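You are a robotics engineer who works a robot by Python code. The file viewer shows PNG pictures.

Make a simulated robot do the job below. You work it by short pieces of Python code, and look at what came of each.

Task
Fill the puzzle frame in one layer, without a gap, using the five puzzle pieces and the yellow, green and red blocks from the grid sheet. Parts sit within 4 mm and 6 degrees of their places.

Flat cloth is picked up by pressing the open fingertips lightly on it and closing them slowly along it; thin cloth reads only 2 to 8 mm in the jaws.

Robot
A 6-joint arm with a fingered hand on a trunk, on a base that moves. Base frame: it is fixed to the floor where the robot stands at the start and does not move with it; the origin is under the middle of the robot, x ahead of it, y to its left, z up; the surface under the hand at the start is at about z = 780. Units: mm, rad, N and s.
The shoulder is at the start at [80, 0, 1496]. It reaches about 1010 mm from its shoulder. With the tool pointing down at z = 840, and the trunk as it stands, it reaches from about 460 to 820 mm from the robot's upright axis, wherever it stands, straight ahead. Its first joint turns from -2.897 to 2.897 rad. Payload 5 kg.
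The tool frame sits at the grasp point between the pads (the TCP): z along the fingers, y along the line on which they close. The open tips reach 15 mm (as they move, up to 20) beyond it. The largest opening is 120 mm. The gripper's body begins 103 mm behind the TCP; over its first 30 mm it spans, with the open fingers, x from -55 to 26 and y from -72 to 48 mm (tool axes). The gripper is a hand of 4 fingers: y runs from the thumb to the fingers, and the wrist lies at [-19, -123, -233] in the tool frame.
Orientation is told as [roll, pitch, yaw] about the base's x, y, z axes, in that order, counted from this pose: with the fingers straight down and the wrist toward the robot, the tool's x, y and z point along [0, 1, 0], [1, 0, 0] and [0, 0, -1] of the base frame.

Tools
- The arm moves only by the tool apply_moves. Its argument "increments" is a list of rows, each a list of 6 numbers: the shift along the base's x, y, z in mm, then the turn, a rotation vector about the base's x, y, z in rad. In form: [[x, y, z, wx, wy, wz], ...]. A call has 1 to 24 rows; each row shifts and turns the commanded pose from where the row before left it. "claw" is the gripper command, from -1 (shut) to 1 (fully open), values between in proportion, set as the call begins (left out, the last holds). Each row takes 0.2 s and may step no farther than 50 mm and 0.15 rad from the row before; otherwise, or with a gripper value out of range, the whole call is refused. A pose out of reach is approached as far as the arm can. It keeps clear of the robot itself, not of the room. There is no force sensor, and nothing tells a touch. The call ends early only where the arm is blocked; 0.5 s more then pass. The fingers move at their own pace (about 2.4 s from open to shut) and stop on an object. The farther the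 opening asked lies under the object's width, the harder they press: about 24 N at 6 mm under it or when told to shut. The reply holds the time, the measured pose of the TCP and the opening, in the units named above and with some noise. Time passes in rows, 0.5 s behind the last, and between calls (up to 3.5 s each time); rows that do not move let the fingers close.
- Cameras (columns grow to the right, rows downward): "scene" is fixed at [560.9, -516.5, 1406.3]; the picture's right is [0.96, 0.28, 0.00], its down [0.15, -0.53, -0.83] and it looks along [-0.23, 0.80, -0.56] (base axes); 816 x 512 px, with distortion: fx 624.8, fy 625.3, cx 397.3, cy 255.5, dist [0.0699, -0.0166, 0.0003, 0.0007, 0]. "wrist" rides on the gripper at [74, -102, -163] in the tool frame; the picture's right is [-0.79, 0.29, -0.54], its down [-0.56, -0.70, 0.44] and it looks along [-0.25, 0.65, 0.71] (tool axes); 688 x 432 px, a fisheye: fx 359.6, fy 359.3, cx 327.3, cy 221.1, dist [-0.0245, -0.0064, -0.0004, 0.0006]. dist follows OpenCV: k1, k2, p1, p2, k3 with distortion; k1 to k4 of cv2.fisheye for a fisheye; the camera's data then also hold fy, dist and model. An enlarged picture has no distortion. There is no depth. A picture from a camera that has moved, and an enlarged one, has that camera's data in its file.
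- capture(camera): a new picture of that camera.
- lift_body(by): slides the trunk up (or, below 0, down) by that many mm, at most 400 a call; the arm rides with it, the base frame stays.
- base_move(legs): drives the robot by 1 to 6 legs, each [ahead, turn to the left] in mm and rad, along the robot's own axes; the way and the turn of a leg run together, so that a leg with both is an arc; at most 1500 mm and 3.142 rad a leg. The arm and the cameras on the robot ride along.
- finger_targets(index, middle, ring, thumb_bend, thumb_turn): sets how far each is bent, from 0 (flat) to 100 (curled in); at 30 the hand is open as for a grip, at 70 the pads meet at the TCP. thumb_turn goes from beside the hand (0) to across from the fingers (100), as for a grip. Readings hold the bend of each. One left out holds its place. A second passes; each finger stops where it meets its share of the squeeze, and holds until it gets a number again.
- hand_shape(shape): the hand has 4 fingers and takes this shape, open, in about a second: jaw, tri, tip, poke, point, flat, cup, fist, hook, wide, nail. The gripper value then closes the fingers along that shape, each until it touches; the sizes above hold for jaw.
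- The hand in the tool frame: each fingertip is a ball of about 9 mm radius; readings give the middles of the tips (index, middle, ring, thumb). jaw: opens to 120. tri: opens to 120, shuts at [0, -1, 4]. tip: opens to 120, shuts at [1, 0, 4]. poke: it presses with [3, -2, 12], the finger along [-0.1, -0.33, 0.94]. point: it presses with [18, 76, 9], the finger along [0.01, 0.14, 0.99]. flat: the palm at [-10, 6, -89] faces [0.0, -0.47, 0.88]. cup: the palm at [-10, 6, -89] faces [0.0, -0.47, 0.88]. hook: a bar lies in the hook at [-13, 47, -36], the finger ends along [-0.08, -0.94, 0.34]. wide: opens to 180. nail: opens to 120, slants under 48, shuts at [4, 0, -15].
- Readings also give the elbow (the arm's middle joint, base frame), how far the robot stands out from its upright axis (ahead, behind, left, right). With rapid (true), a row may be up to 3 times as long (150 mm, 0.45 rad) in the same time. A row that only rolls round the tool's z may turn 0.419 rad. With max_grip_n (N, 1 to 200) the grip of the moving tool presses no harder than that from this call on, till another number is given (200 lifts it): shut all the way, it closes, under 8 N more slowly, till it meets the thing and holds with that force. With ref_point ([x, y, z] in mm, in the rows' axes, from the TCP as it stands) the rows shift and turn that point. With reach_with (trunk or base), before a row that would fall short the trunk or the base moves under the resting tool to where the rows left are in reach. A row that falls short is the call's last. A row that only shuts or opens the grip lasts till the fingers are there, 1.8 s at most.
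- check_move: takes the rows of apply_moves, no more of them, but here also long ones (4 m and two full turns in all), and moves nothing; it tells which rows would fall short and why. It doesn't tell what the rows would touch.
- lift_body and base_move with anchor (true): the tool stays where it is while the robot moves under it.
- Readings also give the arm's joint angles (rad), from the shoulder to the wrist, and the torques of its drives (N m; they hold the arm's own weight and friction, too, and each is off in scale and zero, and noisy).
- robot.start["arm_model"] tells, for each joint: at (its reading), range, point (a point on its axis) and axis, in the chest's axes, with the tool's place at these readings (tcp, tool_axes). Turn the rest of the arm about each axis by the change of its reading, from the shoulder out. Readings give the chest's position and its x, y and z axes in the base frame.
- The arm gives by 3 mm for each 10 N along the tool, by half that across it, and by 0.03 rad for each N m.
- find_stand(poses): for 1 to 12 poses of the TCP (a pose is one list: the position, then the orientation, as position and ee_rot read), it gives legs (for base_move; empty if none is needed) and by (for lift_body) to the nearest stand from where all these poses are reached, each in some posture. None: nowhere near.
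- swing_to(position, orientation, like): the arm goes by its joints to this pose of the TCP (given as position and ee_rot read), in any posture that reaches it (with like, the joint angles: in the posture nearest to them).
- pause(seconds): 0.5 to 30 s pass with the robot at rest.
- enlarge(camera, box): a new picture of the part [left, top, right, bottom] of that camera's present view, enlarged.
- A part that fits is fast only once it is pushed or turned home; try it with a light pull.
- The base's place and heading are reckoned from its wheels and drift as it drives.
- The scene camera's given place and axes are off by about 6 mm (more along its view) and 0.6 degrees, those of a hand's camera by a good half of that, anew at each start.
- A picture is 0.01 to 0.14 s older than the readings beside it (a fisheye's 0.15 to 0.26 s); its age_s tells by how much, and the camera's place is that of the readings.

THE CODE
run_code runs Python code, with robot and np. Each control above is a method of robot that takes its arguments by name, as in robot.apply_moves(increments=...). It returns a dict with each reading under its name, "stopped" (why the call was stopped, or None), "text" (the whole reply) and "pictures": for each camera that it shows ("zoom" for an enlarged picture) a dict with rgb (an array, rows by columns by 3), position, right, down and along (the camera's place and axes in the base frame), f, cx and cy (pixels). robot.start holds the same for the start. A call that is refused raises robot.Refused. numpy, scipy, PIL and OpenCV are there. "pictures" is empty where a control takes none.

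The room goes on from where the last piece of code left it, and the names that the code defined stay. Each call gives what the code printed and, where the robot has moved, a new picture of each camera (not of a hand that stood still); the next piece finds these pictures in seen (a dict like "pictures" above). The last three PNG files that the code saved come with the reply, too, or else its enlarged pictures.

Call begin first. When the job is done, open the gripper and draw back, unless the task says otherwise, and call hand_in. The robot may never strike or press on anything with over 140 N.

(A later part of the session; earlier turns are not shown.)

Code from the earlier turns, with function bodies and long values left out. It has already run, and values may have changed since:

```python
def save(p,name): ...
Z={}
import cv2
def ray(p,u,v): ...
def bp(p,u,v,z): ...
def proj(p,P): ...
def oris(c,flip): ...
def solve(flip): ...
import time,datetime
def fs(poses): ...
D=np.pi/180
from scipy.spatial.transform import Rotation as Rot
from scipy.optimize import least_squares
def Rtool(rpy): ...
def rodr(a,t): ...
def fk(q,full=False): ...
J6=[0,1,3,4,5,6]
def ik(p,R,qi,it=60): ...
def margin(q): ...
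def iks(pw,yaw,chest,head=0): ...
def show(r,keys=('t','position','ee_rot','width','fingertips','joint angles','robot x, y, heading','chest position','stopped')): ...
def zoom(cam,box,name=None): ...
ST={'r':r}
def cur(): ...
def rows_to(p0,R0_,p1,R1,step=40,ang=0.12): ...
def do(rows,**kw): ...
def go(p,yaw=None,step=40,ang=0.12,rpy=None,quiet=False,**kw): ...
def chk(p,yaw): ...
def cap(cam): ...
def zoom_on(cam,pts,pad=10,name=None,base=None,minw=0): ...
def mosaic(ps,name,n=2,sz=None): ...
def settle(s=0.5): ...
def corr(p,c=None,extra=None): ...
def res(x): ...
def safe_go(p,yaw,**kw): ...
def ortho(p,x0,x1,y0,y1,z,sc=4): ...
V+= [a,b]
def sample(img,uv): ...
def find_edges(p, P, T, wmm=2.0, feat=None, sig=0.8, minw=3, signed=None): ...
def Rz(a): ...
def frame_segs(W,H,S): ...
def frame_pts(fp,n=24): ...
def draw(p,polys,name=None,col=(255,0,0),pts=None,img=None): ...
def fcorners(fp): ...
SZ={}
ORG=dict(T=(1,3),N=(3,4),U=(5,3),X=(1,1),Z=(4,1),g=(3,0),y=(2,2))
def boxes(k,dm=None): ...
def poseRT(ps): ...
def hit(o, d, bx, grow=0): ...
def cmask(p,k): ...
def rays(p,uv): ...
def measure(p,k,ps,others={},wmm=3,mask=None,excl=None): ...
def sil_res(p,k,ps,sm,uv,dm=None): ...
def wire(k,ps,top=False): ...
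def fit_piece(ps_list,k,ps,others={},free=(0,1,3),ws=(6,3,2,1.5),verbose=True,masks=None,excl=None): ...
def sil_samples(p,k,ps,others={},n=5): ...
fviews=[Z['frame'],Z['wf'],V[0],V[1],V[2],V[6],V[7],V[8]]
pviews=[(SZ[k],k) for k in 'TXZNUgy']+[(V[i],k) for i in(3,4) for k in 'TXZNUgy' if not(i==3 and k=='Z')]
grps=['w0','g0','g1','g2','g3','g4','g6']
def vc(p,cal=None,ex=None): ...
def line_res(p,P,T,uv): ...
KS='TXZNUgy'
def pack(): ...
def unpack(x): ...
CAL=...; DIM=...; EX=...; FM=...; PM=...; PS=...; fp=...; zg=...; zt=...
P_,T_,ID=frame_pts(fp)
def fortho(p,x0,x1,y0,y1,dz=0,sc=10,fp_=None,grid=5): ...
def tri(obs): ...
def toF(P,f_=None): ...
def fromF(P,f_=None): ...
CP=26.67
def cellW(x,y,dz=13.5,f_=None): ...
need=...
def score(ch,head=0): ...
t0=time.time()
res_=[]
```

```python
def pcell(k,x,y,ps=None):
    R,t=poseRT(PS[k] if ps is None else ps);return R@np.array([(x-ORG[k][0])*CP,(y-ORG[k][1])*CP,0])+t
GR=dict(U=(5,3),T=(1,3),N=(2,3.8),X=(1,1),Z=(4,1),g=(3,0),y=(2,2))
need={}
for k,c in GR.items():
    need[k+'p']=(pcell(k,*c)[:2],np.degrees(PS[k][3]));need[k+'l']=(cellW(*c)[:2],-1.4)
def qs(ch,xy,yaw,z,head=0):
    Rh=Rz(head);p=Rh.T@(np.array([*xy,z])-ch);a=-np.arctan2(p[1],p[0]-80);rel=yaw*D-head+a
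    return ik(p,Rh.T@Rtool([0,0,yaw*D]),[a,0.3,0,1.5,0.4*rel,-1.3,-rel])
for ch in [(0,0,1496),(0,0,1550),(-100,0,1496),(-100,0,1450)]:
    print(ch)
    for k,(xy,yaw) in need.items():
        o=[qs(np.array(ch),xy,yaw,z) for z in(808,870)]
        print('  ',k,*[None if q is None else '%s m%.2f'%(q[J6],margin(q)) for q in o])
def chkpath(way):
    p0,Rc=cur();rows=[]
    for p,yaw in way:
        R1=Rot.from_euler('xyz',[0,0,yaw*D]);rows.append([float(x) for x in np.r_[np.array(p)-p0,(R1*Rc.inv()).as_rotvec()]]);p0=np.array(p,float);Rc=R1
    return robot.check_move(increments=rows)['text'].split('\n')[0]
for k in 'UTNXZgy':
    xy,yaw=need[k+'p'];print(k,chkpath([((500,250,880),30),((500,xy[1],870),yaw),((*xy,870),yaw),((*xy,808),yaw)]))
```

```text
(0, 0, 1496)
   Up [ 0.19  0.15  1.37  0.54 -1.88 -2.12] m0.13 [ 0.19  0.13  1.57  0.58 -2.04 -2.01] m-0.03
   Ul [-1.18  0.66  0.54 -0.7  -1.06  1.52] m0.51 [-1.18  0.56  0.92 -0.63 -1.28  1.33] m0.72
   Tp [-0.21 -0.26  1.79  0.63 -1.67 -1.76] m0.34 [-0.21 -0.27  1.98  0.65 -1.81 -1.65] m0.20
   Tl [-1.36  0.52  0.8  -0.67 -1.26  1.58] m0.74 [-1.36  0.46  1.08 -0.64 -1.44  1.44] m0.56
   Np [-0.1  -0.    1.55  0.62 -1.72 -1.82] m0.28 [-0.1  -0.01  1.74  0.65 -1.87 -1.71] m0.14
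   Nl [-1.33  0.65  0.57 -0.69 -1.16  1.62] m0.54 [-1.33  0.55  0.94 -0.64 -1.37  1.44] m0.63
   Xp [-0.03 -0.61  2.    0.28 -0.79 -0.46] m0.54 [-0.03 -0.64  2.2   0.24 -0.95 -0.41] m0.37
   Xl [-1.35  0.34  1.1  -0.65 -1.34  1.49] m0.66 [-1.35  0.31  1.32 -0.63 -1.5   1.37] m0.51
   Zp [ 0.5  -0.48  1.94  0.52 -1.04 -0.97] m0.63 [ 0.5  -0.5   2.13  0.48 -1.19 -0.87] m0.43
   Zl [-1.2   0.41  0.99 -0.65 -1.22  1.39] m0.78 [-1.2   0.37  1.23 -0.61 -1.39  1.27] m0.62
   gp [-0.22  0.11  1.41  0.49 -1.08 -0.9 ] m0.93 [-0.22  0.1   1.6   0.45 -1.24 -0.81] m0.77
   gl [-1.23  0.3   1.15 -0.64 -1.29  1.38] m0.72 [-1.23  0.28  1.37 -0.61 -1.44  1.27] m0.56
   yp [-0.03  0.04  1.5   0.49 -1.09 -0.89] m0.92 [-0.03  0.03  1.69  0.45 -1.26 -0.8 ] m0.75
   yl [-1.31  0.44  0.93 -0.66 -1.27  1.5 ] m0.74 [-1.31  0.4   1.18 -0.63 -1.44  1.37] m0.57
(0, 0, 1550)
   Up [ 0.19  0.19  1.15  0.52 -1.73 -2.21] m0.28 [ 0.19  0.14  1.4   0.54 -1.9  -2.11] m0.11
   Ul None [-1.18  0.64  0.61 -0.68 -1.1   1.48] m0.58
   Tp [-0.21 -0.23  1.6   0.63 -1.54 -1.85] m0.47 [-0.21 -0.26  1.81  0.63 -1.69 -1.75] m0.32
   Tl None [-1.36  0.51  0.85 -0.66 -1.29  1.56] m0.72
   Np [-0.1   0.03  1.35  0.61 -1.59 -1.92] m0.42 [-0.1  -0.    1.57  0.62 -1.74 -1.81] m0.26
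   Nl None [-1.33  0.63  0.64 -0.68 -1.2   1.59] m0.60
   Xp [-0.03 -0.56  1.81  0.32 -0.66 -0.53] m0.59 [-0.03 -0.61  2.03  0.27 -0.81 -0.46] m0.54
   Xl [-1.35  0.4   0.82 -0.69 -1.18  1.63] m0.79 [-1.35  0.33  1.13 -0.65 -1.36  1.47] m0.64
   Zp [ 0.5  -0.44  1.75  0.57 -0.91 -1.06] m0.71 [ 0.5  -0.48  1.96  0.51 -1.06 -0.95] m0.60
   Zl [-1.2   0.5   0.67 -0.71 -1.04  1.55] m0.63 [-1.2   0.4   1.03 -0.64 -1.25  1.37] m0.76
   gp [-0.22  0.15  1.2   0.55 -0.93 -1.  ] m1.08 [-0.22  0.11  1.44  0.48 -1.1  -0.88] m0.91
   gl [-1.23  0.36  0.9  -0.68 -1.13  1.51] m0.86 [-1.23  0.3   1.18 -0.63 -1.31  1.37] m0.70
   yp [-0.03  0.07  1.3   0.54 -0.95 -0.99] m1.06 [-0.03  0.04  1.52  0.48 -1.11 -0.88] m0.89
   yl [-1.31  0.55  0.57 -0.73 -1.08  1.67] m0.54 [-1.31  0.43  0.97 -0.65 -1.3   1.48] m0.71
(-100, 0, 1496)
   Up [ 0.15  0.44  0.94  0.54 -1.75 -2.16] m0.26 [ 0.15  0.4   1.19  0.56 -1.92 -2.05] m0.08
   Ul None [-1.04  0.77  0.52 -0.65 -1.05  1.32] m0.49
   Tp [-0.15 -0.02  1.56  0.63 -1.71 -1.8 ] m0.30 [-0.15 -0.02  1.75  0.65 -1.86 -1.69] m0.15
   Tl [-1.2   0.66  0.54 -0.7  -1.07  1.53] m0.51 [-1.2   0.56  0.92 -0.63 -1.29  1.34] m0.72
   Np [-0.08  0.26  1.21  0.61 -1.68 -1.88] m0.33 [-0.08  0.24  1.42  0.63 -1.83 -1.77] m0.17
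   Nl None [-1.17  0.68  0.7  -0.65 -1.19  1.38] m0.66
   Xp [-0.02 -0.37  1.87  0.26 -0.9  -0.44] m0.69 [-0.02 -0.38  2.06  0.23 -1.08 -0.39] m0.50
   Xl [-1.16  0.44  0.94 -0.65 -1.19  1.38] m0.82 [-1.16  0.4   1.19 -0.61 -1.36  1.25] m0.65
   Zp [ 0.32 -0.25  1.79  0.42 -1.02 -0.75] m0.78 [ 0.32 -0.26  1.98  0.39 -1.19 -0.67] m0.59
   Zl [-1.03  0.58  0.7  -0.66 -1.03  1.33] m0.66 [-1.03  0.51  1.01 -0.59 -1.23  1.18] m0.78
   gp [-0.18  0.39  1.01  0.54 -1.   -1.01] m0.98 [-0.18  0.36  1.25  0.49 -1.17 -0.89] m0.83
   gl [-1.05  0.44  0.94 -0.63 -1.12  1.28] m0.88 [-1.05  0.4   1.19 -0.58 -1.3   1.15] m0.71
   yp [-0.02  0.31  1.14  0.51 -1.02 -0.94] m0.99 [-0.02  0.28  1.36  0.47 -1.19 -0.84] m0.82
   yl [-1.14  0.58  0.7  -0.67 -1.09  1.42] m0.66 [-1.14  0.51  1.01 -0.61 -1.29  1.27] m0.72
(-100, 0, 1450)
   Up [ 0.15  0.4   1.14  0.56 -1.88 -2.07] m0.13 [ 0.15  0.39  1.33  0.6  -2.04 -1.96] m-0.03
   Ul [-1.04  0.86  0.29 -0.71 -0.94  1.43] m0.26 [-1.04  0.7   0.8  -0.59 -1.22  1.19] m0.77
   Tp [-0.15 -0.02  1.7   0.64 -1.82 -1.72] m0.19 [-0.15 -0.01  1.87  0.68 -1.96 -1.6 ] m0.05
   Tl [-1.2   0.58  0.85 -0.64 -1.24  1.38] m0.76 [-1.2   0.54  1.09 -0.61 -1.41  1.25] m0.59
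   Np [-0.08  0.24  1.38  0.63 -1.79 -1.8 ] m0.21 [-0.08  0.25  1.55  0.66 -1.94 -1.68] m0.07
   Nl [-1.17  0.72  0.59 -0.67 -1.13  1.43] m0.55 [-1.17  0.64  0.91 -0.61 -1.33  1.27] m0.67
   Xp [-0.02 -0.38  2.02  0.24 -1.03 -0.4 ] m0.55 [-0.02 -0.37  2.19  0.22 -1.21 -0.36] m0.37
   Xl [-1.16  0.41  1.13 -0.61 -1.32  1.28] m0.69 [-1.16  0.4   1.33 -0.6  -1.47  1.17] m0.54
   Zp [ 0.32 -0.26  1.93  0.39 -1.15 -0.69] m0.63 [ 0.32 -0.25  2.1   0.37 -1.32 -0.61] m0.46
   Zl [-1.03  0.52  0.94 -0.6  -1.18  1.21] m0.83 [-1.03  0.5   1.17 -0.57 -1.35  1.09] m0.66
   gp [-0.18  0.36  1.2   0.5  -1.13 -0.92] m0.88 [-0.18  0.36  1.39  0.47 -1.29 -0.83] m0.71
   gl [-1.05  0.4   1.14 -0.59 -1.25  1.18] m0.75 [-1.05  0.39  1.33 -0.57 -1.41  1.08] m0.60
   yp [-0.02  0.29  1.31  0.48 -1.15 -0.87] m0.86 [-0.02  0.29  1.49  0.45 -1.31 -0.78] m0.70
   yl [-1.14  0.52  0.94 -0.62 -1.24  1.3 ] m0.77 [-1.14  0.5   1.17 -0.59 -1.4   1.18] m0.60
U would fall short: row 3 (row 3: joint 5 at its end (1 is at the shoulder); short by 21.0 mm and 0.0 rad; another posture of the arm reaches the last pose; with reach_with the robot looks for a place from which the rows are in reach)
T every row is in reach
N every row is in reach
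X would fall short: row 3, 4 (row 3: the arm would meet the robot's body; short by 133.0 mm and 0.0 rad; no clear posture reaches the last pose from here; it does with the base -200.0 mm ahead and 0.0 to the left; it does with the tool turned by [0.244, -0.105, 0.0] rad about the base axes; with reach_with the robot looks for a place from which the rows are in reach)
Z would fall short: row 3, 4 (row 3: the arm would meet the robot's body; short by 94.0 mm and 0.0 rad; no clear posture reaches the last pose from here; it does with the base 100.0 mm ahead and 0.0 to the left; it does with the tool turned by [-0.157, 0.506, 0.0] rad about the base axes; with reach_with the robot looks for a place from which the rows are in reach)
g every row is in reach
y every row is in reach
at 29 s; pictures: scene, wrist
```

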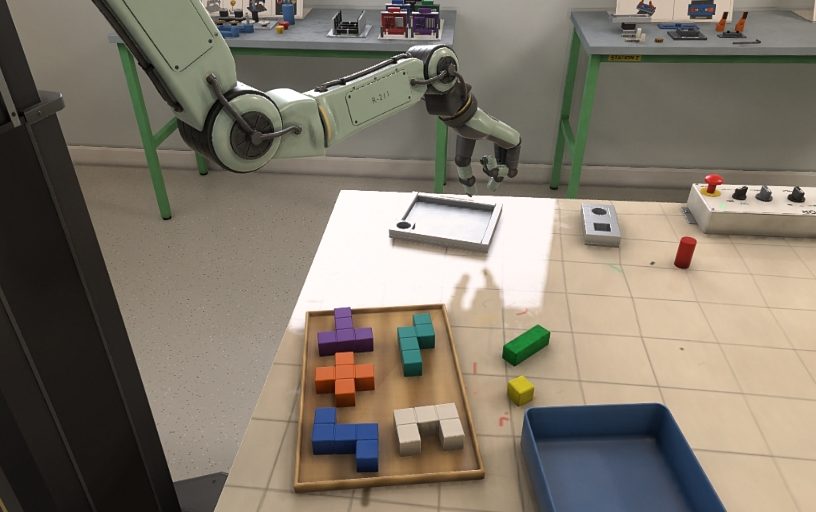

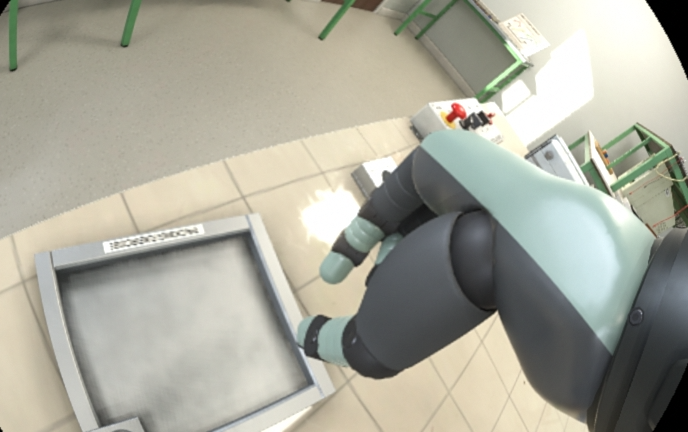

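```python
need['Xp']=(need['Xp'][0],20.5+45);need['Xl']=(need['Xl'][0],43.6)
for bx in (-150,-180,-210):
  print('base',bx)
  for k,(xy,yaw) in need.items():
    o=[]
    for cz in (1380,1420,1460,1500,1540):
        q=[qs(np.array([bx,0,cz]),xy,yaw,z) for z in(808,850)]
        o.append('%d: --------------'%cz if any(x is None for x in q) else '%d: m%.2f sh%.2f'%(cz,min(margin(x) for x in q),min(x[1] for x in q)))
    print('  ',k,' | '.join(o))
```

```text
base -150
   Up 1380: m-0.07 sh0.54 | 1420: m0.03 sh0.53 | 1460: m0.13 sh0.55 | 1500: m0.25 sh0.58 | 1540: --------------
   Ul 1380: m0.54 sh0.79 | 1420: -------------- | 1460: -------------- | 1500: -------------- | 1540: --------------
   Tp 1380: m-0.06 sh0.11 | 1420: m0.03 sh0.10 | 1460: m0.12 sh0.10 | 1500: m0.21 sh0.10 | 1540: m0.31 sh0.11
   Tl 1380: m0.55 sh0.60 | 1420: m0.65 sh0.60 | 1460: m0.58 sh0.63 | 1500: -------------- | 1540: --------------
   Np 1380: m0.00 sh0.37 | 1420: m0.09 sh0.37 | 1460: m0.18 sh0.37 | 1500: m0.28 sh0.38 | 1540: m0.39 sh0.41
   Nl 1380: m0.64 sh0.71 | 1420: m0.52 sh0.72 | 1460: -------------- | 1500: -------------- | 1540: --------------
   Xp 1380: m0.24 sh-0.04 | 1420: m0.34 sh-0.06 | 1460: m0.43 sh-0.06 | 1500: m0.53 sh-0.06 | 1540: m0.62 sh-0.05
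   Xl 1380: m0.75 sh0.34 | 1420: m0.86 sh0.34 | 1460: m0.98 sh0.34 | 1500: m1.00 sh0.34 | 1540: m0.79 sh0.37
   Zp 1380: m0.45 sh-0.13 | 1420: m0.54 sh-0.14 | 1460: m0.65 sh-0.15 | 1500: m0.76 sh-0.15 | 1540: m0.89 sh-0.14
   Zl 1380: m0.62 sh0.58 | 1420: m0.72 sh0.58 | 1460: m0.66 sh0.59 | 1500: -------------- | 1540: --------------
   gp 1380: m0.65 sh0.50 | 1420: m0.75 sh0.50 | 1460: m0.86 sh0.50 | 1500: m0.63 sh0.53 | 1540: --------------
   gl 1380: m0.55 sh0.47 | 1420: m0.65 sh0.47 | 1460: m0.75 sh0.47 | 1500: m0.71 sh0.49 | 1540: m0.28 sh0.54
   yp 1380: m0.63 sh0.42 | 1420: m0.73 sh0.42 | 1460: m0.84 sh0.42 | 1500: m0.83 sh0.44 | 1540: m0.55 sh0.47
   yl 1380: m0.56 sh0.56 | 1420: m0.66 sh0.56 | 1460: m0.70 sh0.58 | 1500: m0.30 sh0.62 | 1540: --------------
base -180
   Up 1380: m-0.01 sh0.63 | 1420: m0.09 sh0.63 | 1460: m0.21 sh0.66 | 1500: -------------- | 1540: --------------
   Ul 1380: -------------- | 1420: -------------- | 1460: -------------- | 1500: -------------- | 1540: --------------
   Tp 1380: m-0.05 sh0.18 | 1420: m0.04 sh0.17 | 1460: m0.13 sh0.17 | 1500: m0.22 sh0.17 | 1540: m0.32 sh0.19
   Tl 1380: m0.61 sh0.65 | 1420: m0.70 sh0.65 | 1460: m0.38 sh0.68 | 1500: -------------- | 1540: --------------
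   Np 1380: m0.04 sh0.46 | 1420: m0.12 sh0.46 | 1460: m0.22 sh0.46 | 1500: m0.33 sh0.48 | 1540: m0.38 sh0.52
   Nl 1380: m0.62 sh0.76 | 1420: -------------- | 1460: -------------- | 1500: -------------- | 1540: --------------
   Xp 1380: m0.25 sh0.03 | 1420: m0.35 sh0.01 | 1460: m0.44 sh0.01 | 1500: m0.54 sh0.01 | 1540: m0.63 sh0.02
   Xl 1380: m0.78 sh0.39 | 1420: m0.89 sh0.39 | 1460: m1.01 sh0.39 | 1500: m0.90 sh0.40 | 1540: m0.66 sh0.43
   Zp 1380: m0.52 sh-0.06 | 1420: m0.61 sh-0.07 | 1460: m0.72 sh-0.08 | 1500: m0.83 sh-0.08 | 1540: m0.96 sh-0.07
   Zl 1380: m0.68 sh0.63 | 1420: m0.73 sh0.64 | 1460: m0.45 sh0.67 | 1500: -------------- | 1540: --------------
   gp 1380: m0.70 sh0.59 | 1420: m0.81 sh0.59 | 1460: m0.63 sh0.60 | 1500: -------------- | 1540: --------------
   gl 1380: m0.60 sh0.52 | 1420: m0.70 sh0.52 | 1460: m0.81 sh0.53 | 1500: m0.55 sh0.56 | 1540: --------------
   yp 1380: m0.68 sh0.51 | 1420: m0.78 sh0.51 | 1460: m0.84 sh0.51 | 1500: m0.60 sh0.54 | 1540: --------------
   yl 1380: m0.62 sh0.61 | 1420: m0.72 sh0.62 | 1460: m0.55 sh0.64 | 1500: -------------- | 1540: --------------
base -210
   Up 1380: m0.07 sh0.73 | 1420: m0.18 sh0.75 | 1460: -------------- | 1500: -------------- | 1540: --------------
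   Ul 1380: -------------- | 1420: -------------- | 1460: -------------- | 1500: -------------- | 1540: --------------
   Tp 1380: m-0.03 sh0.26 | 1420: m0.06 sh0.25 | 1460: m0.15 sh0.25 | 1500: m0.24 sh0.25 | 1540: m0.34 sh0.27
   Tl 1380: m0.67 sh0.70 | 1420: m0.55 sh0.71 | 1460: -------------- | 1500: -------------- | 1540: --------------
   Np 1380: m0.08 sh0.54 | 1420: m0.17 sh0.54 | 1460: m0.27 sh0.56 | 1500: m0.39 sh0.59 | 1540: --------------
   Nl 1380: m0.40 sh0.83 | 1420: -------------- | 1460: -------------- | 1500: -------------- | 1540: --------------
   Xp 1380: m0.27 sh0.10 | 1420: m0.37 sh0.09 | 1460: m0.46 sh0.09 | 1500: m0.55 sh0.09 | 1540: m0.65 sh0.10
   Xl 1380: m0.81 sh0.44 | 1420: m0.93 sh0.44 | 1460: m0.97 sh0.44 | 1500: m0.78 sh0.46 | 1540: m0.46 sh0.50
   Zp 1380: m0.57 sh0.01 | 1420: m0.68 sh-0.00 | 1460: m0.79 sh-0.00 | 1500: m0.90 sh-0.00 | 1540: m1.01 sh0.00
   Zl 1380: m0.74 sh0.70 | 1420: m0.55 sh0.71 | 1460: -------------- | 1500: -------------- | 1540: --------------
   gp 1380: m0.77 sh0.68 | 1420: m0.60 sh0.70 | 1460: -------------- | 1500: -------------- | 1540: --------------
   gl 1380: m0.66 sh0.58 | 1420: m0.76 sh0.58 | 1460: m0.67 sh0.59 | 1500: -------------- | 1540: --------------
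   yp 1380: m0.74 sh0.60 | 1420: m0.82 sh0.60 | 1460: m0.59 sh0.62 | 1500: -------------- | 1540: --------------
   yl 1380: m0.67 sh0.67 | 1420: m0.65 sh0.68 | 1460: -------------- | 1500: -------------- | 1540: --------------
at 29 s; pictures: none, as the robot has not moved
```

```python
safe_go((520,350,960),30)
ST['r']=robot.base_move(legs=[[-150,0]]);show(ST['r'])
ST['r']=robot.lift_body(by=-55);show(ST['r'])
settle()
def tips(r=None):
    r=r or ST['r'];return np.array(r['fingertips'])@Rtool(r['ee_rot']).T+r['position']
def circ(p,c,rad):
    d=c-p['position'];d/=np.linalg.norm(d);a=np.cross(d,[0,0,1.]);a/=np.linalg.norm(a);b=np.cross(d,a)
    t=np.linspace(0,2*np.pi,40)[:,None];return c+rad*(a*np.cos(t)+b*np.sin(t))
tp=tips()
a=zoom_on('wrist',tp[[0,3]],pad=35)
draw(corr(a),[circ(corr(a),tp[i],9.3) for i in(0,3)],'m1')
b=zoom_on('scene',tp[[0,3]],pad=25,minw=100)
draw(corr(b),[circ(corr(b),tp[i],9.3) for i in(0,3)],'m2');
```

```text
at [520.2, 349.7, 960.2] [-0.005, 0.0, 0.523] w 25.0 q [-0.672, 0.176, 0.0, 1.778, -0.098, -1.314, 0.141] chest z 1495.3
t: 33.0; position: [368.1, 350.5, 960.5]; ee_rot: [-0.007, -0.002, 0.523]; width: 25.0; fingertips: [[1.2, 21.1, 5.4], [-11.5, -4.1, -55.0], [-33.2, -8.1, -65.7], [-0.5, -23.0, 4.3]]; joint angles: [-0.674, 0.176, 0.0, 1.777, -0.099, -1.314, 0.141]; robot x, y, heading: [-148.9, 3.2, -0.002]; chest position: [-153.6, 0.5, 1495.4]; stopped: None
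t: 34.2; position: [370.9, 351.3, 906.5]; ee_rot: [-0.005, -0.002, 0.523]; width: 25.0; fingertips: [[1.2, 21.1, 5.4], [-11.5, -4.1, -55.0], [-33.2, -8.1, -65.7], [-0.5, -23.0, 4.3]]; joint angles: [-0.674, 0.176, 0.0, 1.778, -0.099, -1.316, 0.141]; robot x, y, heading: [-148.8, 3.2, -0.002]; chest position: [-151.3, 0.1, 1440.8]; stopped: None
at 35 s; pictures: scene, wrist, m1.png, m2.png
```

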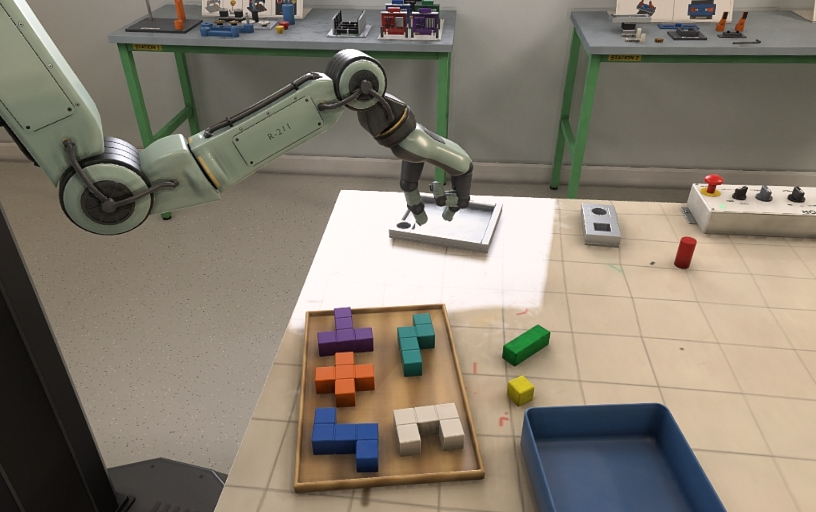

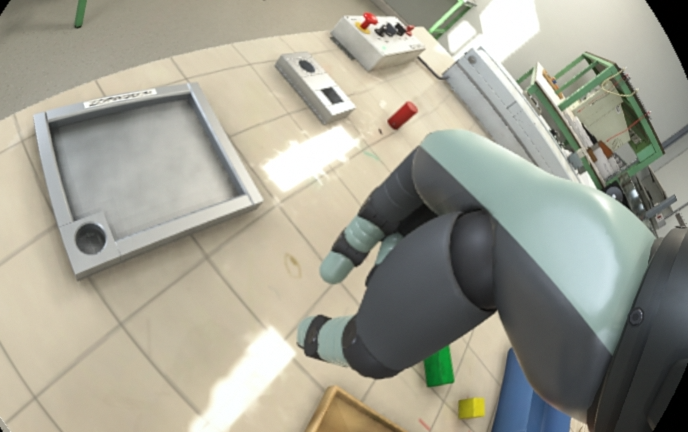

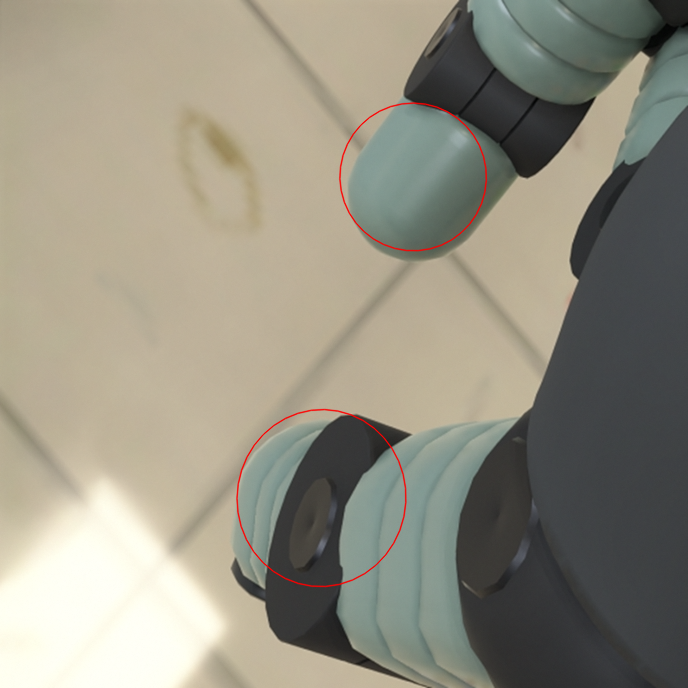

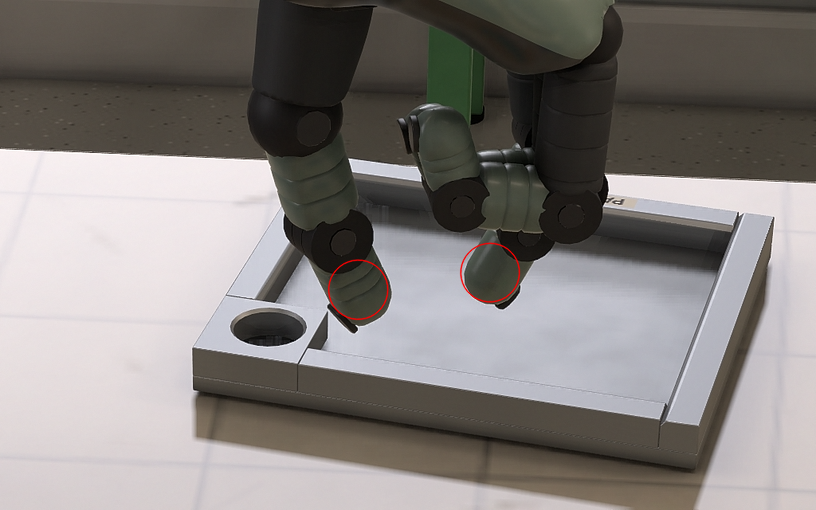

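```python
t=vc(Z['tray'])
TC=[tri([(t,(92,43)),(vc(V[3]),(363,21))]),tri([(t,(431,25)),(vc(V[3]),(510,95)),(vc(V[4]),(362,52))]),tri([(t,(526,433)),(vc(V[3]),(418,350))]),tri([(t,(66,465)),(vc(V[3]),(52,321)),(vc(V[4]),(573,518))])]
print(np.array(TC))
def claw(w): return float(np.clip(w/60-1,-1,1))
def grip_to(w,n=5,**kw):
    r=do([[0]*6]*n,claw=claw(w),**kw);print('w',r['width'],'tips',r['fingertips'][0],r['fingertips'][3]);return r
def corners(k,ps): return np.concatenate(wire(k,ps))
grip_to(90)
safe_go((400,100,900),17)
safe_go((*PS['Z'][:2],860),17.1);settle()
a=zoom_on('wrist',corners('Z',PS['Z']),pad=12)
ps,M=fit_piece([corr(a)],'Z',PS['Z'],PS,free=(0,1,2,3))
print(PS['Z'])
draw(corr(a),wire('Z',ps,True),'m1',pts=M[0][1]);
```

```text
[[ 204.33  194.59  788.98]
 [ 407.2   266.07  791.61]
 [ 518.23  -26.42  789.74]
 [ 316.74 -103.02  792.01]]
w 91.5 tips [0.5, 52.9, 5.8] [0.7, -55.0, 4.1]
at [400.9, 97.2, 900.5] [0.002, 0.002, 0.296] w 91.5 q [-0.119, -0.009, 0.0, 1.991, 0.112, -1.347, -0.168] chest z 1440.8
at [350.5, -29.6, 860.0] [-0.003, -0.003, 0.3] w 91.5 q [0.267, -0.138, 0.0, 2.0, 0.34, -1.307, -0.562] chest z 1440.8
Z [348.46 -32.16 811.54] ang [17.01] n [46] med 0.06 inl 0.96
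[350.67 -31.33 809.37   0.3 ]
at 41 s; pictures: scene, wrist, m1.png
```

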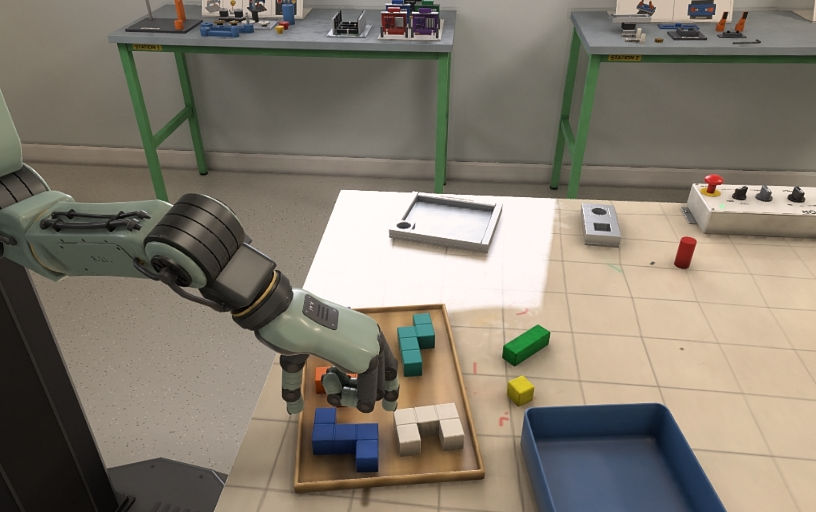

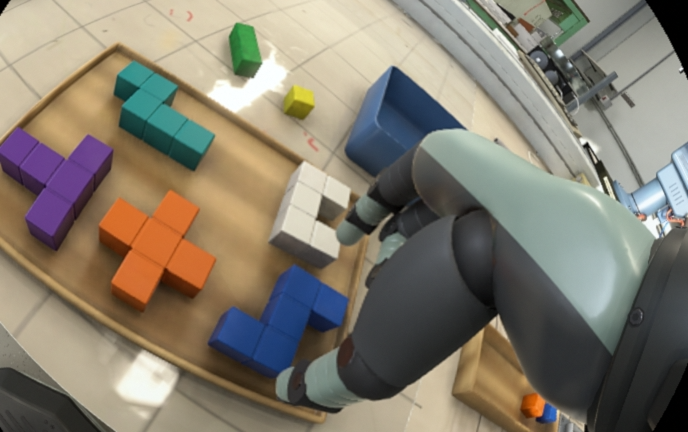

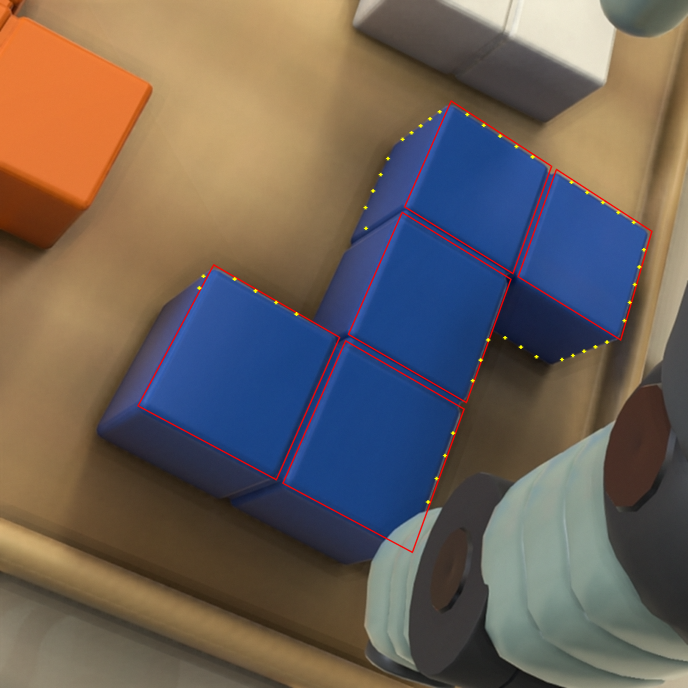

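```python
hsv=cv2.cvtColor(np.ascontiguousarray(a['rgb']),cv2.COLOR_RGB2HSV)
for u,v in [(130,420),(200,470),(340,290),(330,540),(110,450),(300,560),(420,600),(470,570),(90,430),(560,330)]: print((u,v),hsv[v,u],end='; ')
def cmask(p,k):
    hsv=cv2.cvtColor(cv2.GaussianBlur(np.ascontiguousarray(p['rgb']).astype(np.uint8),(0,0),0.8),cv2.COLOR_RGB2HSV).astype(int)
    h,s_,v=hsv[...,0],hsv[...,1],hsv[...,2]
    if k=='T': m=(h>122)&(h<168)&(s_>55)&(v>15)
    if k=='X': m=(h<14)&(h>2)&(s_>150)&(v>45)
    if k=='Z': m=(h>100)&(h<124)&(s_>70)&(v>20)
    if k=='N': m=(h>74)&(h<98)&(s_>80)&(v>20)
    if k=='g': m=(h>48)&(h<77)&(s_>100)&(v>20)
    if k=='y': m=(h>21)&(h<36)&(s_>150)&(v>50)
    if k=='r': m=((h<5)|(h>170))&(s_>110)&(v>30)
    if k=='U': m=(s_<95)&(v>75)&(h<40)
    return m
print()
ps,M=fit_piece([corr(a)],'Z',PS['Z'],PS,free=(0,1,2,3))
ps2,M=fit_piece([corr(a)],'Z',PS['Z'],PS,free=(0,1,3))
def fine(p,yaw=None,rpy=None,tol=0.3,atol=0.002,n=3,quiet=False,**kw):
    rpy=[0,0,yaw*D] if rpy is None else rpy
    Rt=Rot.from_euler('xyz',rpy)
    for i in range(n):
        p0,Rc=cur()
        if np.linalg.norm(p0-p)<tol and (Rt*Rc.inv()).magnitude()<atol: break
        go(p,rpy=rpy,quiet=True,**kw)
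    r=ST['r']
    if not quiet: print('at',r['position'],r['ee_rot'],'w',r['width'],'err',np.array(r['position'])-p,'n',i)
    return r
grip_to(84)
yz=np.degrees(ps[3])
fine(np.r_[ps[:2],832],yz)
a=zoom_on('wrist',corners('Z',ps),pad=25)
ps,M=fit_piece([corr(a)],'Z',ps,PS,free=(0,1,2,3))
tp=tips();print(tp[[0,3]])
draw(corr(a),wire('Z',ps,True)+[circ(corr(a),tp[i],9.3) for i in(0,3)],'m1',pts=M[0][1])
b=zoom_on('scene',np.r_[tp[[0,3]],corners('Z',ps)],pad=15,name='m2')
```

```text
(130, 420) [116  95  75]; (200, 470) [116  85  63]; (340, 290) [116 114 105]; (330, 540) [118  74  62]; (110, 450) [ 16 134  59]; (300, 560) [ 18 109  63]; (420, 600) [12 21 60]; (470, 570) [ 0  9 57]; (90, 430) [ 16 130 102]; (560, 330) [113 153  65]; 
Z [348.27 -32.1  811.8 ] ang [17.02] n [54] med 0.07 inl 0.97
Z [349.91 -32.58 809.37] ang [17.33] n [64] med 0.31 inl 0.67
w 81.8 tips [-0.8, 50.5, 3.5] [-0.6, -51.7, 3.5]
at [348.5, -32.6, 830.8] [0.0, 0.003, 0.289] w 81.8 err [ 0.23 -0.5  -1.2 ] n 2
Z [348.9  -31.94 809.05] ang [16.79] n [54] med 0.08 inl 0.9
[[397.12 -18.98 827.15]
 [299.11 -47.91 827.46]]
at 44 s; pictures: scene, wrist, m1.png, m2.png
```

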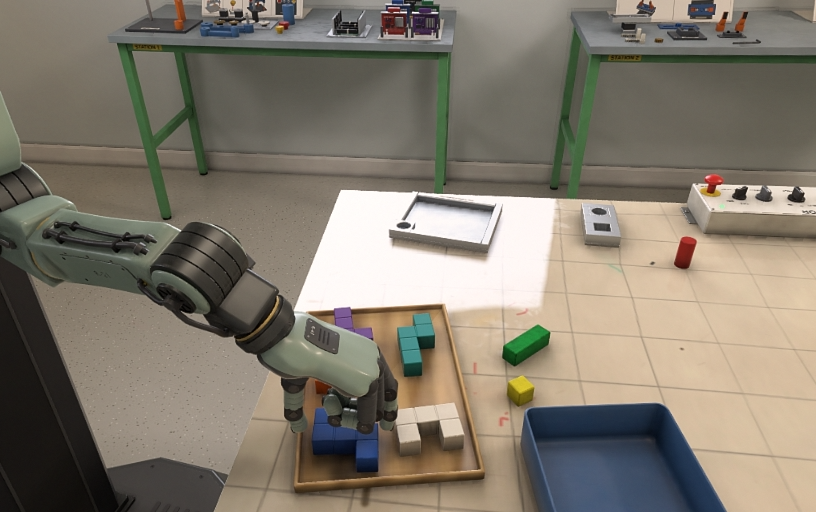

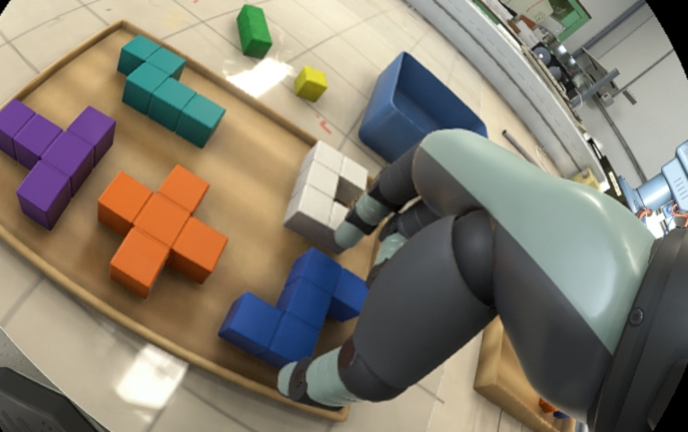

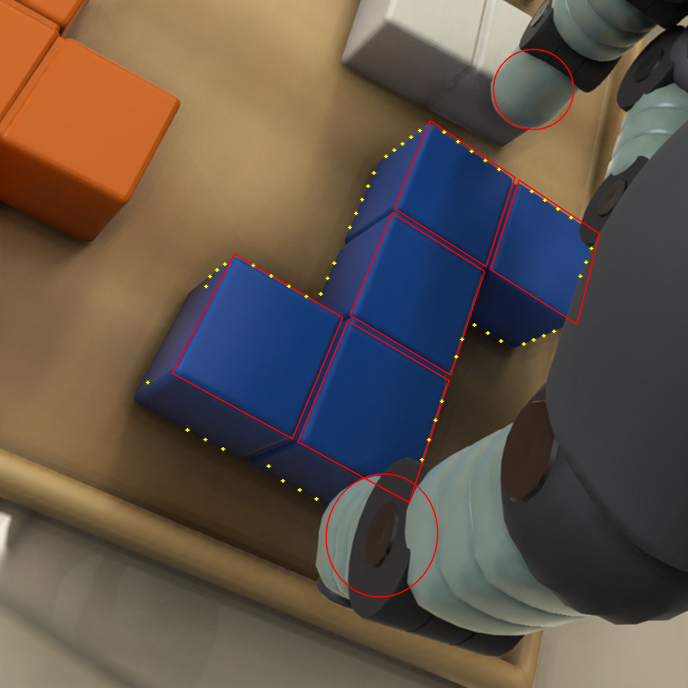

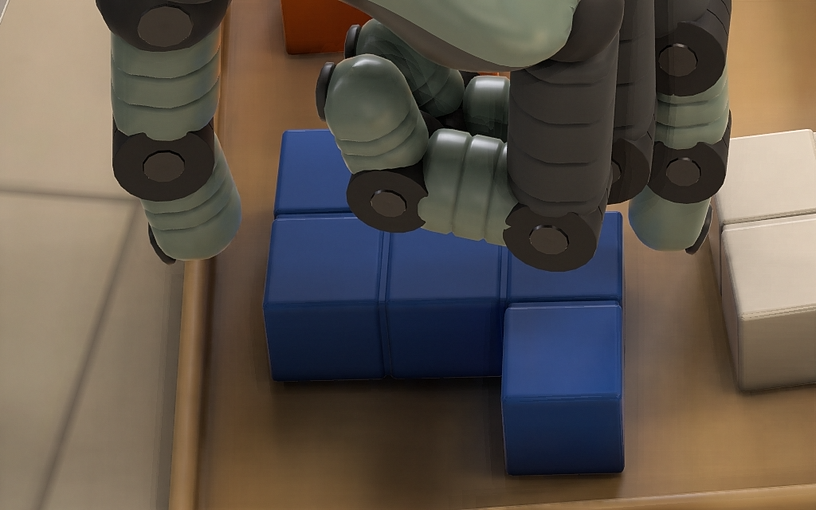

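```python
go(np.r_[348.8,-31.9,807.5],16.9,step=6)
r=do([[0]*6]*4,claw=claw(60),max_grip_n=15);show(r)
r=do([[0]*6]*3);show(r)
go(cur()[0]+[0,0,40],step=8);settle();show(ST['r'])
def tool2w(pt_,r=None):
    r=r or ST['r'];return Rtool(r['ee_rot'])@np.array(pt_)+r['position']
ps=np.r_[348.9,-31.9,849.5,16.9*D,0,0]
a=zoom_on('wrist',corners('Z',ps),pad=15)
ps,M=fit_piece([corr(a)],'Z',ps,free=range(6))
draw(corr(a),wire('Z',ps,True),'m1',pts=M[0][1])
b=zoom_on('scene',corners('Z',ps),pad=25,name='m2')
ps2,M=fit_piece([corr(b)],'Z',ps,free=range(6))
```

```text
at [348.8, -30.8, 809.0] [-0.001, -0.004, 0.299] w 81.9 q [0.274, -0.148, 0.0, 1.859, 0.365, -1.166, -0.625] chest z 1440.8
t: 47.3; position: [349.0, -30.6, 809.0]; ee_rot: [-0.002, -0.006, 0.299]; width: 71.2; fingertips: [[0.2, 43.8, 5.1], [-11.0, -4.1, -67.7], [-32.8, -7.2, -75.9], [0.2, -48.2, 3.6]]; joint angles: [0.272, -0.15, 0.0, 1.859, 0.363, -1.164, -0.623]; robot x, y, heading: [-148.8, 3.2, -0.002]; chest position: [-151.5, -0.0, 1440.8]; stopped: None
t: 48.0; position: [349.0, -30.6, 809.0]; ee_rot: [-0.002, -0.004, 0.299]; width: 71.2; fingertips: [[0.2, 43.8, 5.1], [-11.2, -3.2, -69.4], [-33.0, -5.1, -78.0], [0.2, -48.2, 3.6]]; joint angles: [0.272, -0.148, 0.0, 1.859, 0.363, -1.166, -0.623]; robot x, y, heading: [-148.8, 3.2, -0.002]; chest position: [-151.5, -0.0, 1440.8]; stopped: None
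at [349.7, -32.0, 847.7] [-0.002, -0.006, 0.299] w 71.2 q [0.274, -0.143, 0.0, 1.969, 0.349, -1.274, -0.581] chest z 1440.7
t: 50.0; position: [349.8, -32.0, 847.9]; ee_rot: [-0.002, -0.004, 0.299]; width: 71.2; fingertips: [[0.2, 43.8, 5.1], [-11.2, -3.2, -69.4], [-33.0, -5.1, -78.0], [0.2, -48.2, 3.6]]; joint angles: [0.274, -0.143, 0.0, 1.969, 0.349, -1.276, -0.581]; robot x, y, heading: [-148.8, 3.2, -0.002]; chest position: [-151.4, -0.0, 1440.8]; stopped: None
Z [346.05 -31.68 850.32] ang [16.98  0.38  0.31] n [47] med 0.01 inl 1.0
Z [347.42 -30.14 846.29] ang [17.26  0.85  0.58] n [58] med 0.07 inl 0.91
at 50 s; pictures: scene, wrist, m1.png, m2.png
```

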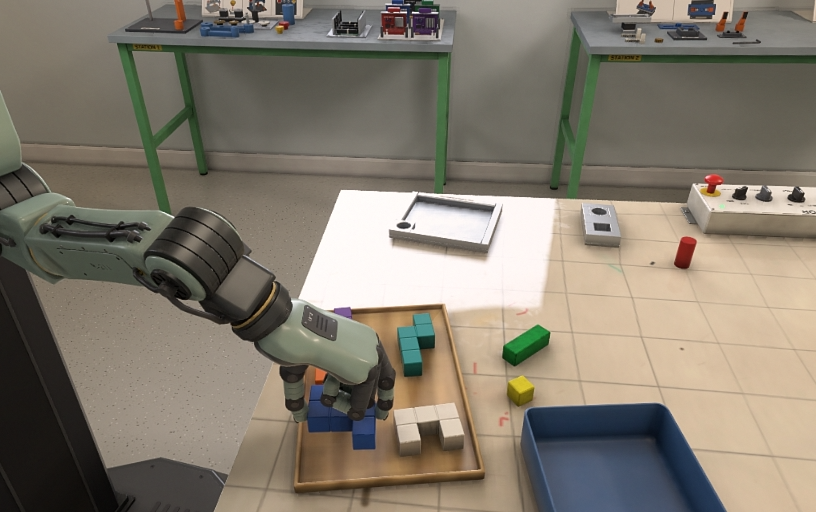

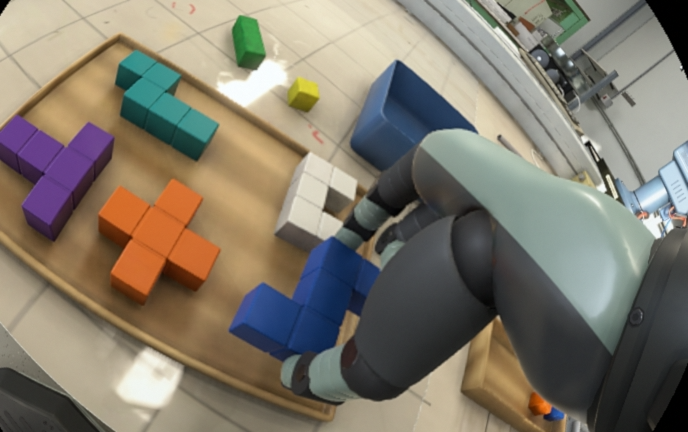

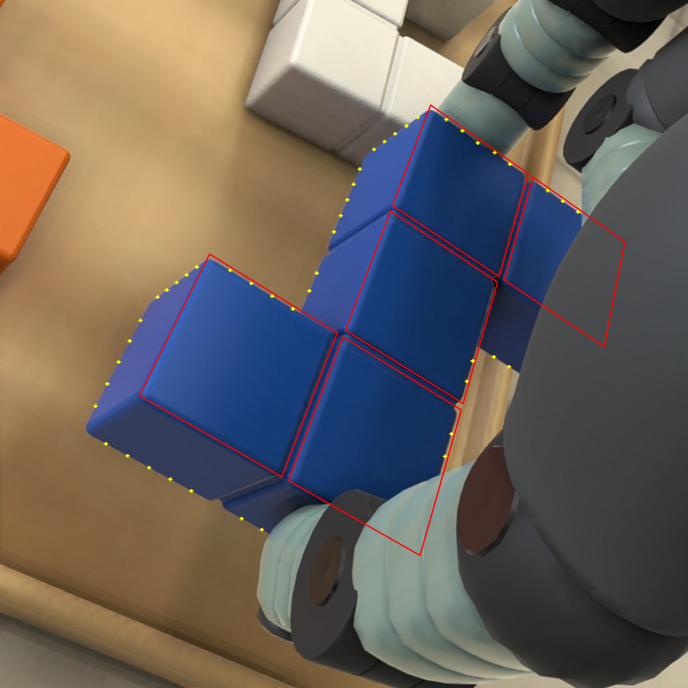

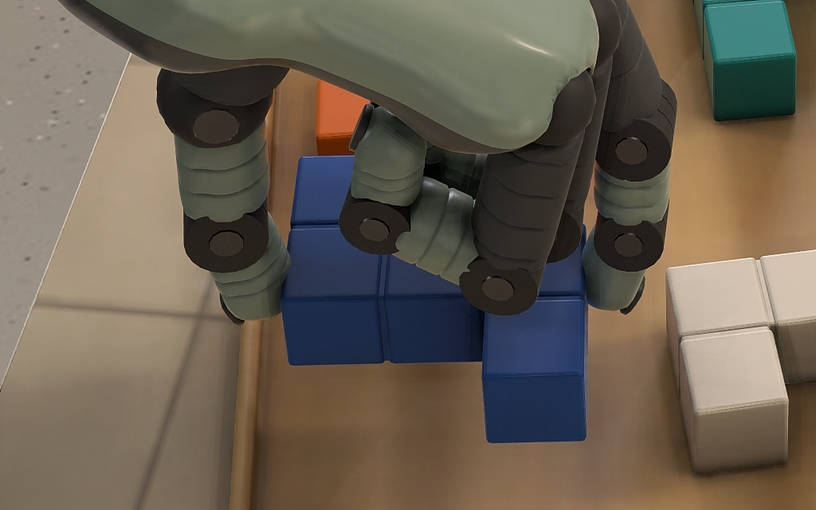

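```python
FD=fp[4:7].copy();FW=np.r_[fp[:4],0,0]   # frame pose in the scene camera's world
FPOSE=FW.copy()
def frame_local(n=40):
    P_,T_,ID=frame_pts(np.r_[0,0,0,0,FD],n);return P_,T_,ID
def compose(A,B):
    Ra,ta=poseRT(A);Rb,tb=poseRT(B);return mkpose(Ra@Rb,Ra@tb+ta)
def invp(A):
    R,t=poseRT(A);return mkpose(R.T,-R.T@t)
def mkpose(R,t):
    z=R[:,2];axv=np.cross([0,0,1.],z);s_=np.linalg.norm(axv)
    w=axv/s_*np.arctan2(s_,z[2]) if s_>1e-12 else np.zeros(3)
    Q=Rot.from_rotvec(w).as_matrix().T@R
    return np.r_[t,np.arctan2(Q[1,0],Q[0,0]),w[:2]]
def hand_pose(r=None):
    r=r or ST['r'];return mkpose(Rot.from_euler('xyz',r['ee_rot']).as_matrix(),np.array(r['position'],float))
def hand_occ(p,Pw,r=None):
    # rough: rays that pass near thumb, index or palm
    r=r or ST['r'];ft=np.array(r['fingertips']);R=Rtool(r['ee_rot']);t=np.array(r['position'])
    caps=[(ft[3]+[0,0,2],ft[3]+[0,-12,-25],15),(ft[3]+[0,-12,-25],[0,-45,-70],16),([0,-45,-70],[0,-35,-125],23),(ft[0],ft[0]+[2,14,-25],14),(ft[0]+[2,14,-25],[8,50,-55],15),([8,50,-55],[10,35,-95],15),([-14,35,-30],[-36,35,-30],16),([-14,35,-30],[-14,35,-90],16),([-14,5,-35],[-36,5,-35],16),([-15,25,-100],[-15,-60,-150],38)]
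    o=p['position'];d=Pw-o;L=np.linalg.norm(d,axis=1);d=d/L[:,None];occ=np.zeros(len(Pw),bool)
    for A,B,rad in caps:
        for u in np.linspace(0,1,6):
            c=R@(np.array(A)*(1-u)+np.array(B)*u)+t-o;s_=d@c
            occ|=(np.linalg.norm(c-d*s_[:,None],axis=1)<rad)&(s_<L)&(s_>0)
    return occ
def fit_frame(pl,F0,occl={},ws=(5,2.5,1.2,0.8),tilt=0.004,verbose=True,zs=2.0):
    F=np.array(F0,float);PL,TL,ID=frame_local()
    for w in ws:
        R,t=poseRT(F);M=[]
        for p in pl:
            Pw=PL@R.T+t;uv,n,g=find_edges(p,Pw,TL@R.T,w,minw=2.0);ok=(g>3)&~hand_occ(p,Pw)
            d=Pw-p['position'];L=np.linalg.norm(d,axis=1)
            for k2,ps2 in occl.items():
                R2,t2=poseRT(ps2);ok&=hit(R2.T@(p['position']-t2),(d/L[:,None])@R2,boxes(k2),1.0+w/2)>L
            M.append((ok,uv))
        def f(x):
            R,t=poseRT(x)
            return np.concatenate([line_res(p,PL[ok]@R.T+t,TL[ok]@R.T,uv[ok]) for p,(ok,uv) in zip(pl,M)]+[(x-F0)*np.array([.02,.02,0.25/zs,1,0.25/tilt,0.25/tilt])])
        s_=least_squares(f,F,loss='cauchy',f_scale=max(0.15,w/6),x_scale=np.array([1,1,1,.01,.01,.01]));F=s_.x
    if verbose: print('frame',F[:3],np.degrees(F[3:]),'n',[np.bincount(ID[ok],minlength=6) for ok,uv in M],'med',np.median(np.abs(s_.fun)).round(2),'inl',(np.abs(s_.fun)<0.3).mean().round(2))
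    return F,M
def fwire(F):
    R,t=poseRT(F);W,H,S_=FD
    L=[[(0,0),(W,0),(W,H),(0,H),(0,0)],[(S_,0),(S_,S_),(0,S_)],[(S_,14),(W-14,14),(W-14,H-14),(14,H-14),(14,S_)]]
    return [np.c_[np.array(l,float),np.zeros(len(l))]@R.T+t for l in L]
def target(k): return np.array([14+CP*(ORG[k][0]+.5),14+CP*(ORG[k][1]+.5),13.5,0,0,0])
HELD=dict(k='Z',rel=compose(invp(hand_pose()),ps))
PLACED={}
print(HELD['rel'])
safe_go((400,200,870),10)
tg=compose(FPOSE,target('Z'))
safe_go((*tg[:2],850),-1.4);settle()
def look(draw_=True,ws=(2.5,1.2,0.8),scene=False,pws=(3,2,1.5)):
    global FPOSE
    w=cap('wrist');k=HELD['k'] if HELD else None
    a=corr(zoom_on('wrist',np.concatenate(fwire(FPOSE)),pad=6,base=w))
    occ={kk:compose(FPOSE,v) for kk,v in PLACED.items()}
    ims=[]
    if k:
        ps=compose(hand_pose(),HELD['rel'])
        b=corr(zoom_on('wrist',corners(k,ps),pad=12,base=w))
        ps,M=fit_piece([b],k,ps,free=range(6),ws=pws)
        HELD['rel']=compose(invp(hand_pose()),ps);occ[k]=ps
    F,FM=fit_frame([a],FPOSE,occ,ws=ws);FPOSE=F
    ims.append(draw(a,fwire(F),pts=FM[0][1][FM[0][0]]))
    e=None
    if k:
        e=compose(invp(F),ps)-target(k)
        print('piece - target:',e[:3],'deg',np.degrees(e[3:]))
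        im=draw(b,wire(k,ps,True),pts=M[0][1]);ims.append(draw(b,fwire(F),img=im,col=(0,255,0)))
    if draw_: mosaic(ims,'m1')
    return e
e=look(ws=(6,3,1.5,0.8))
```

```text
[-3.48  1.4   2.44 -0.    0.01  0.01]
at [399.6, 200.0, 871.0] [-0.002, 0.003, 0.178] w 71.2 q [-0.424, 0.035, 0.0, 1.85, -0.155, -1.26, 0.244] chest z 1440.4
at [395.9, 504.5, 850.1] [0.003, -0.001, -0.028] w 70.5 q [-0.958, 0.585, 0.0, 0.984, -0.56, -1.227, 1.086] chest z 1440.4
Z [394.4  503.72 851.59] ang [-1.06  0.53  0.55] n [48] med 0.01 inl 1.0
frame [258.99 454.28 798.53] [-1.62  0.11 -0.26] n [array([17, 25, 40, 38,  8,  8])] med 0.02 inl 1.0
piece - target: [ 0.18 -0.64 38.85] deg [0.56 0.4  0.83]
at 54 s; pictures: scene, wrist, m1.png
```

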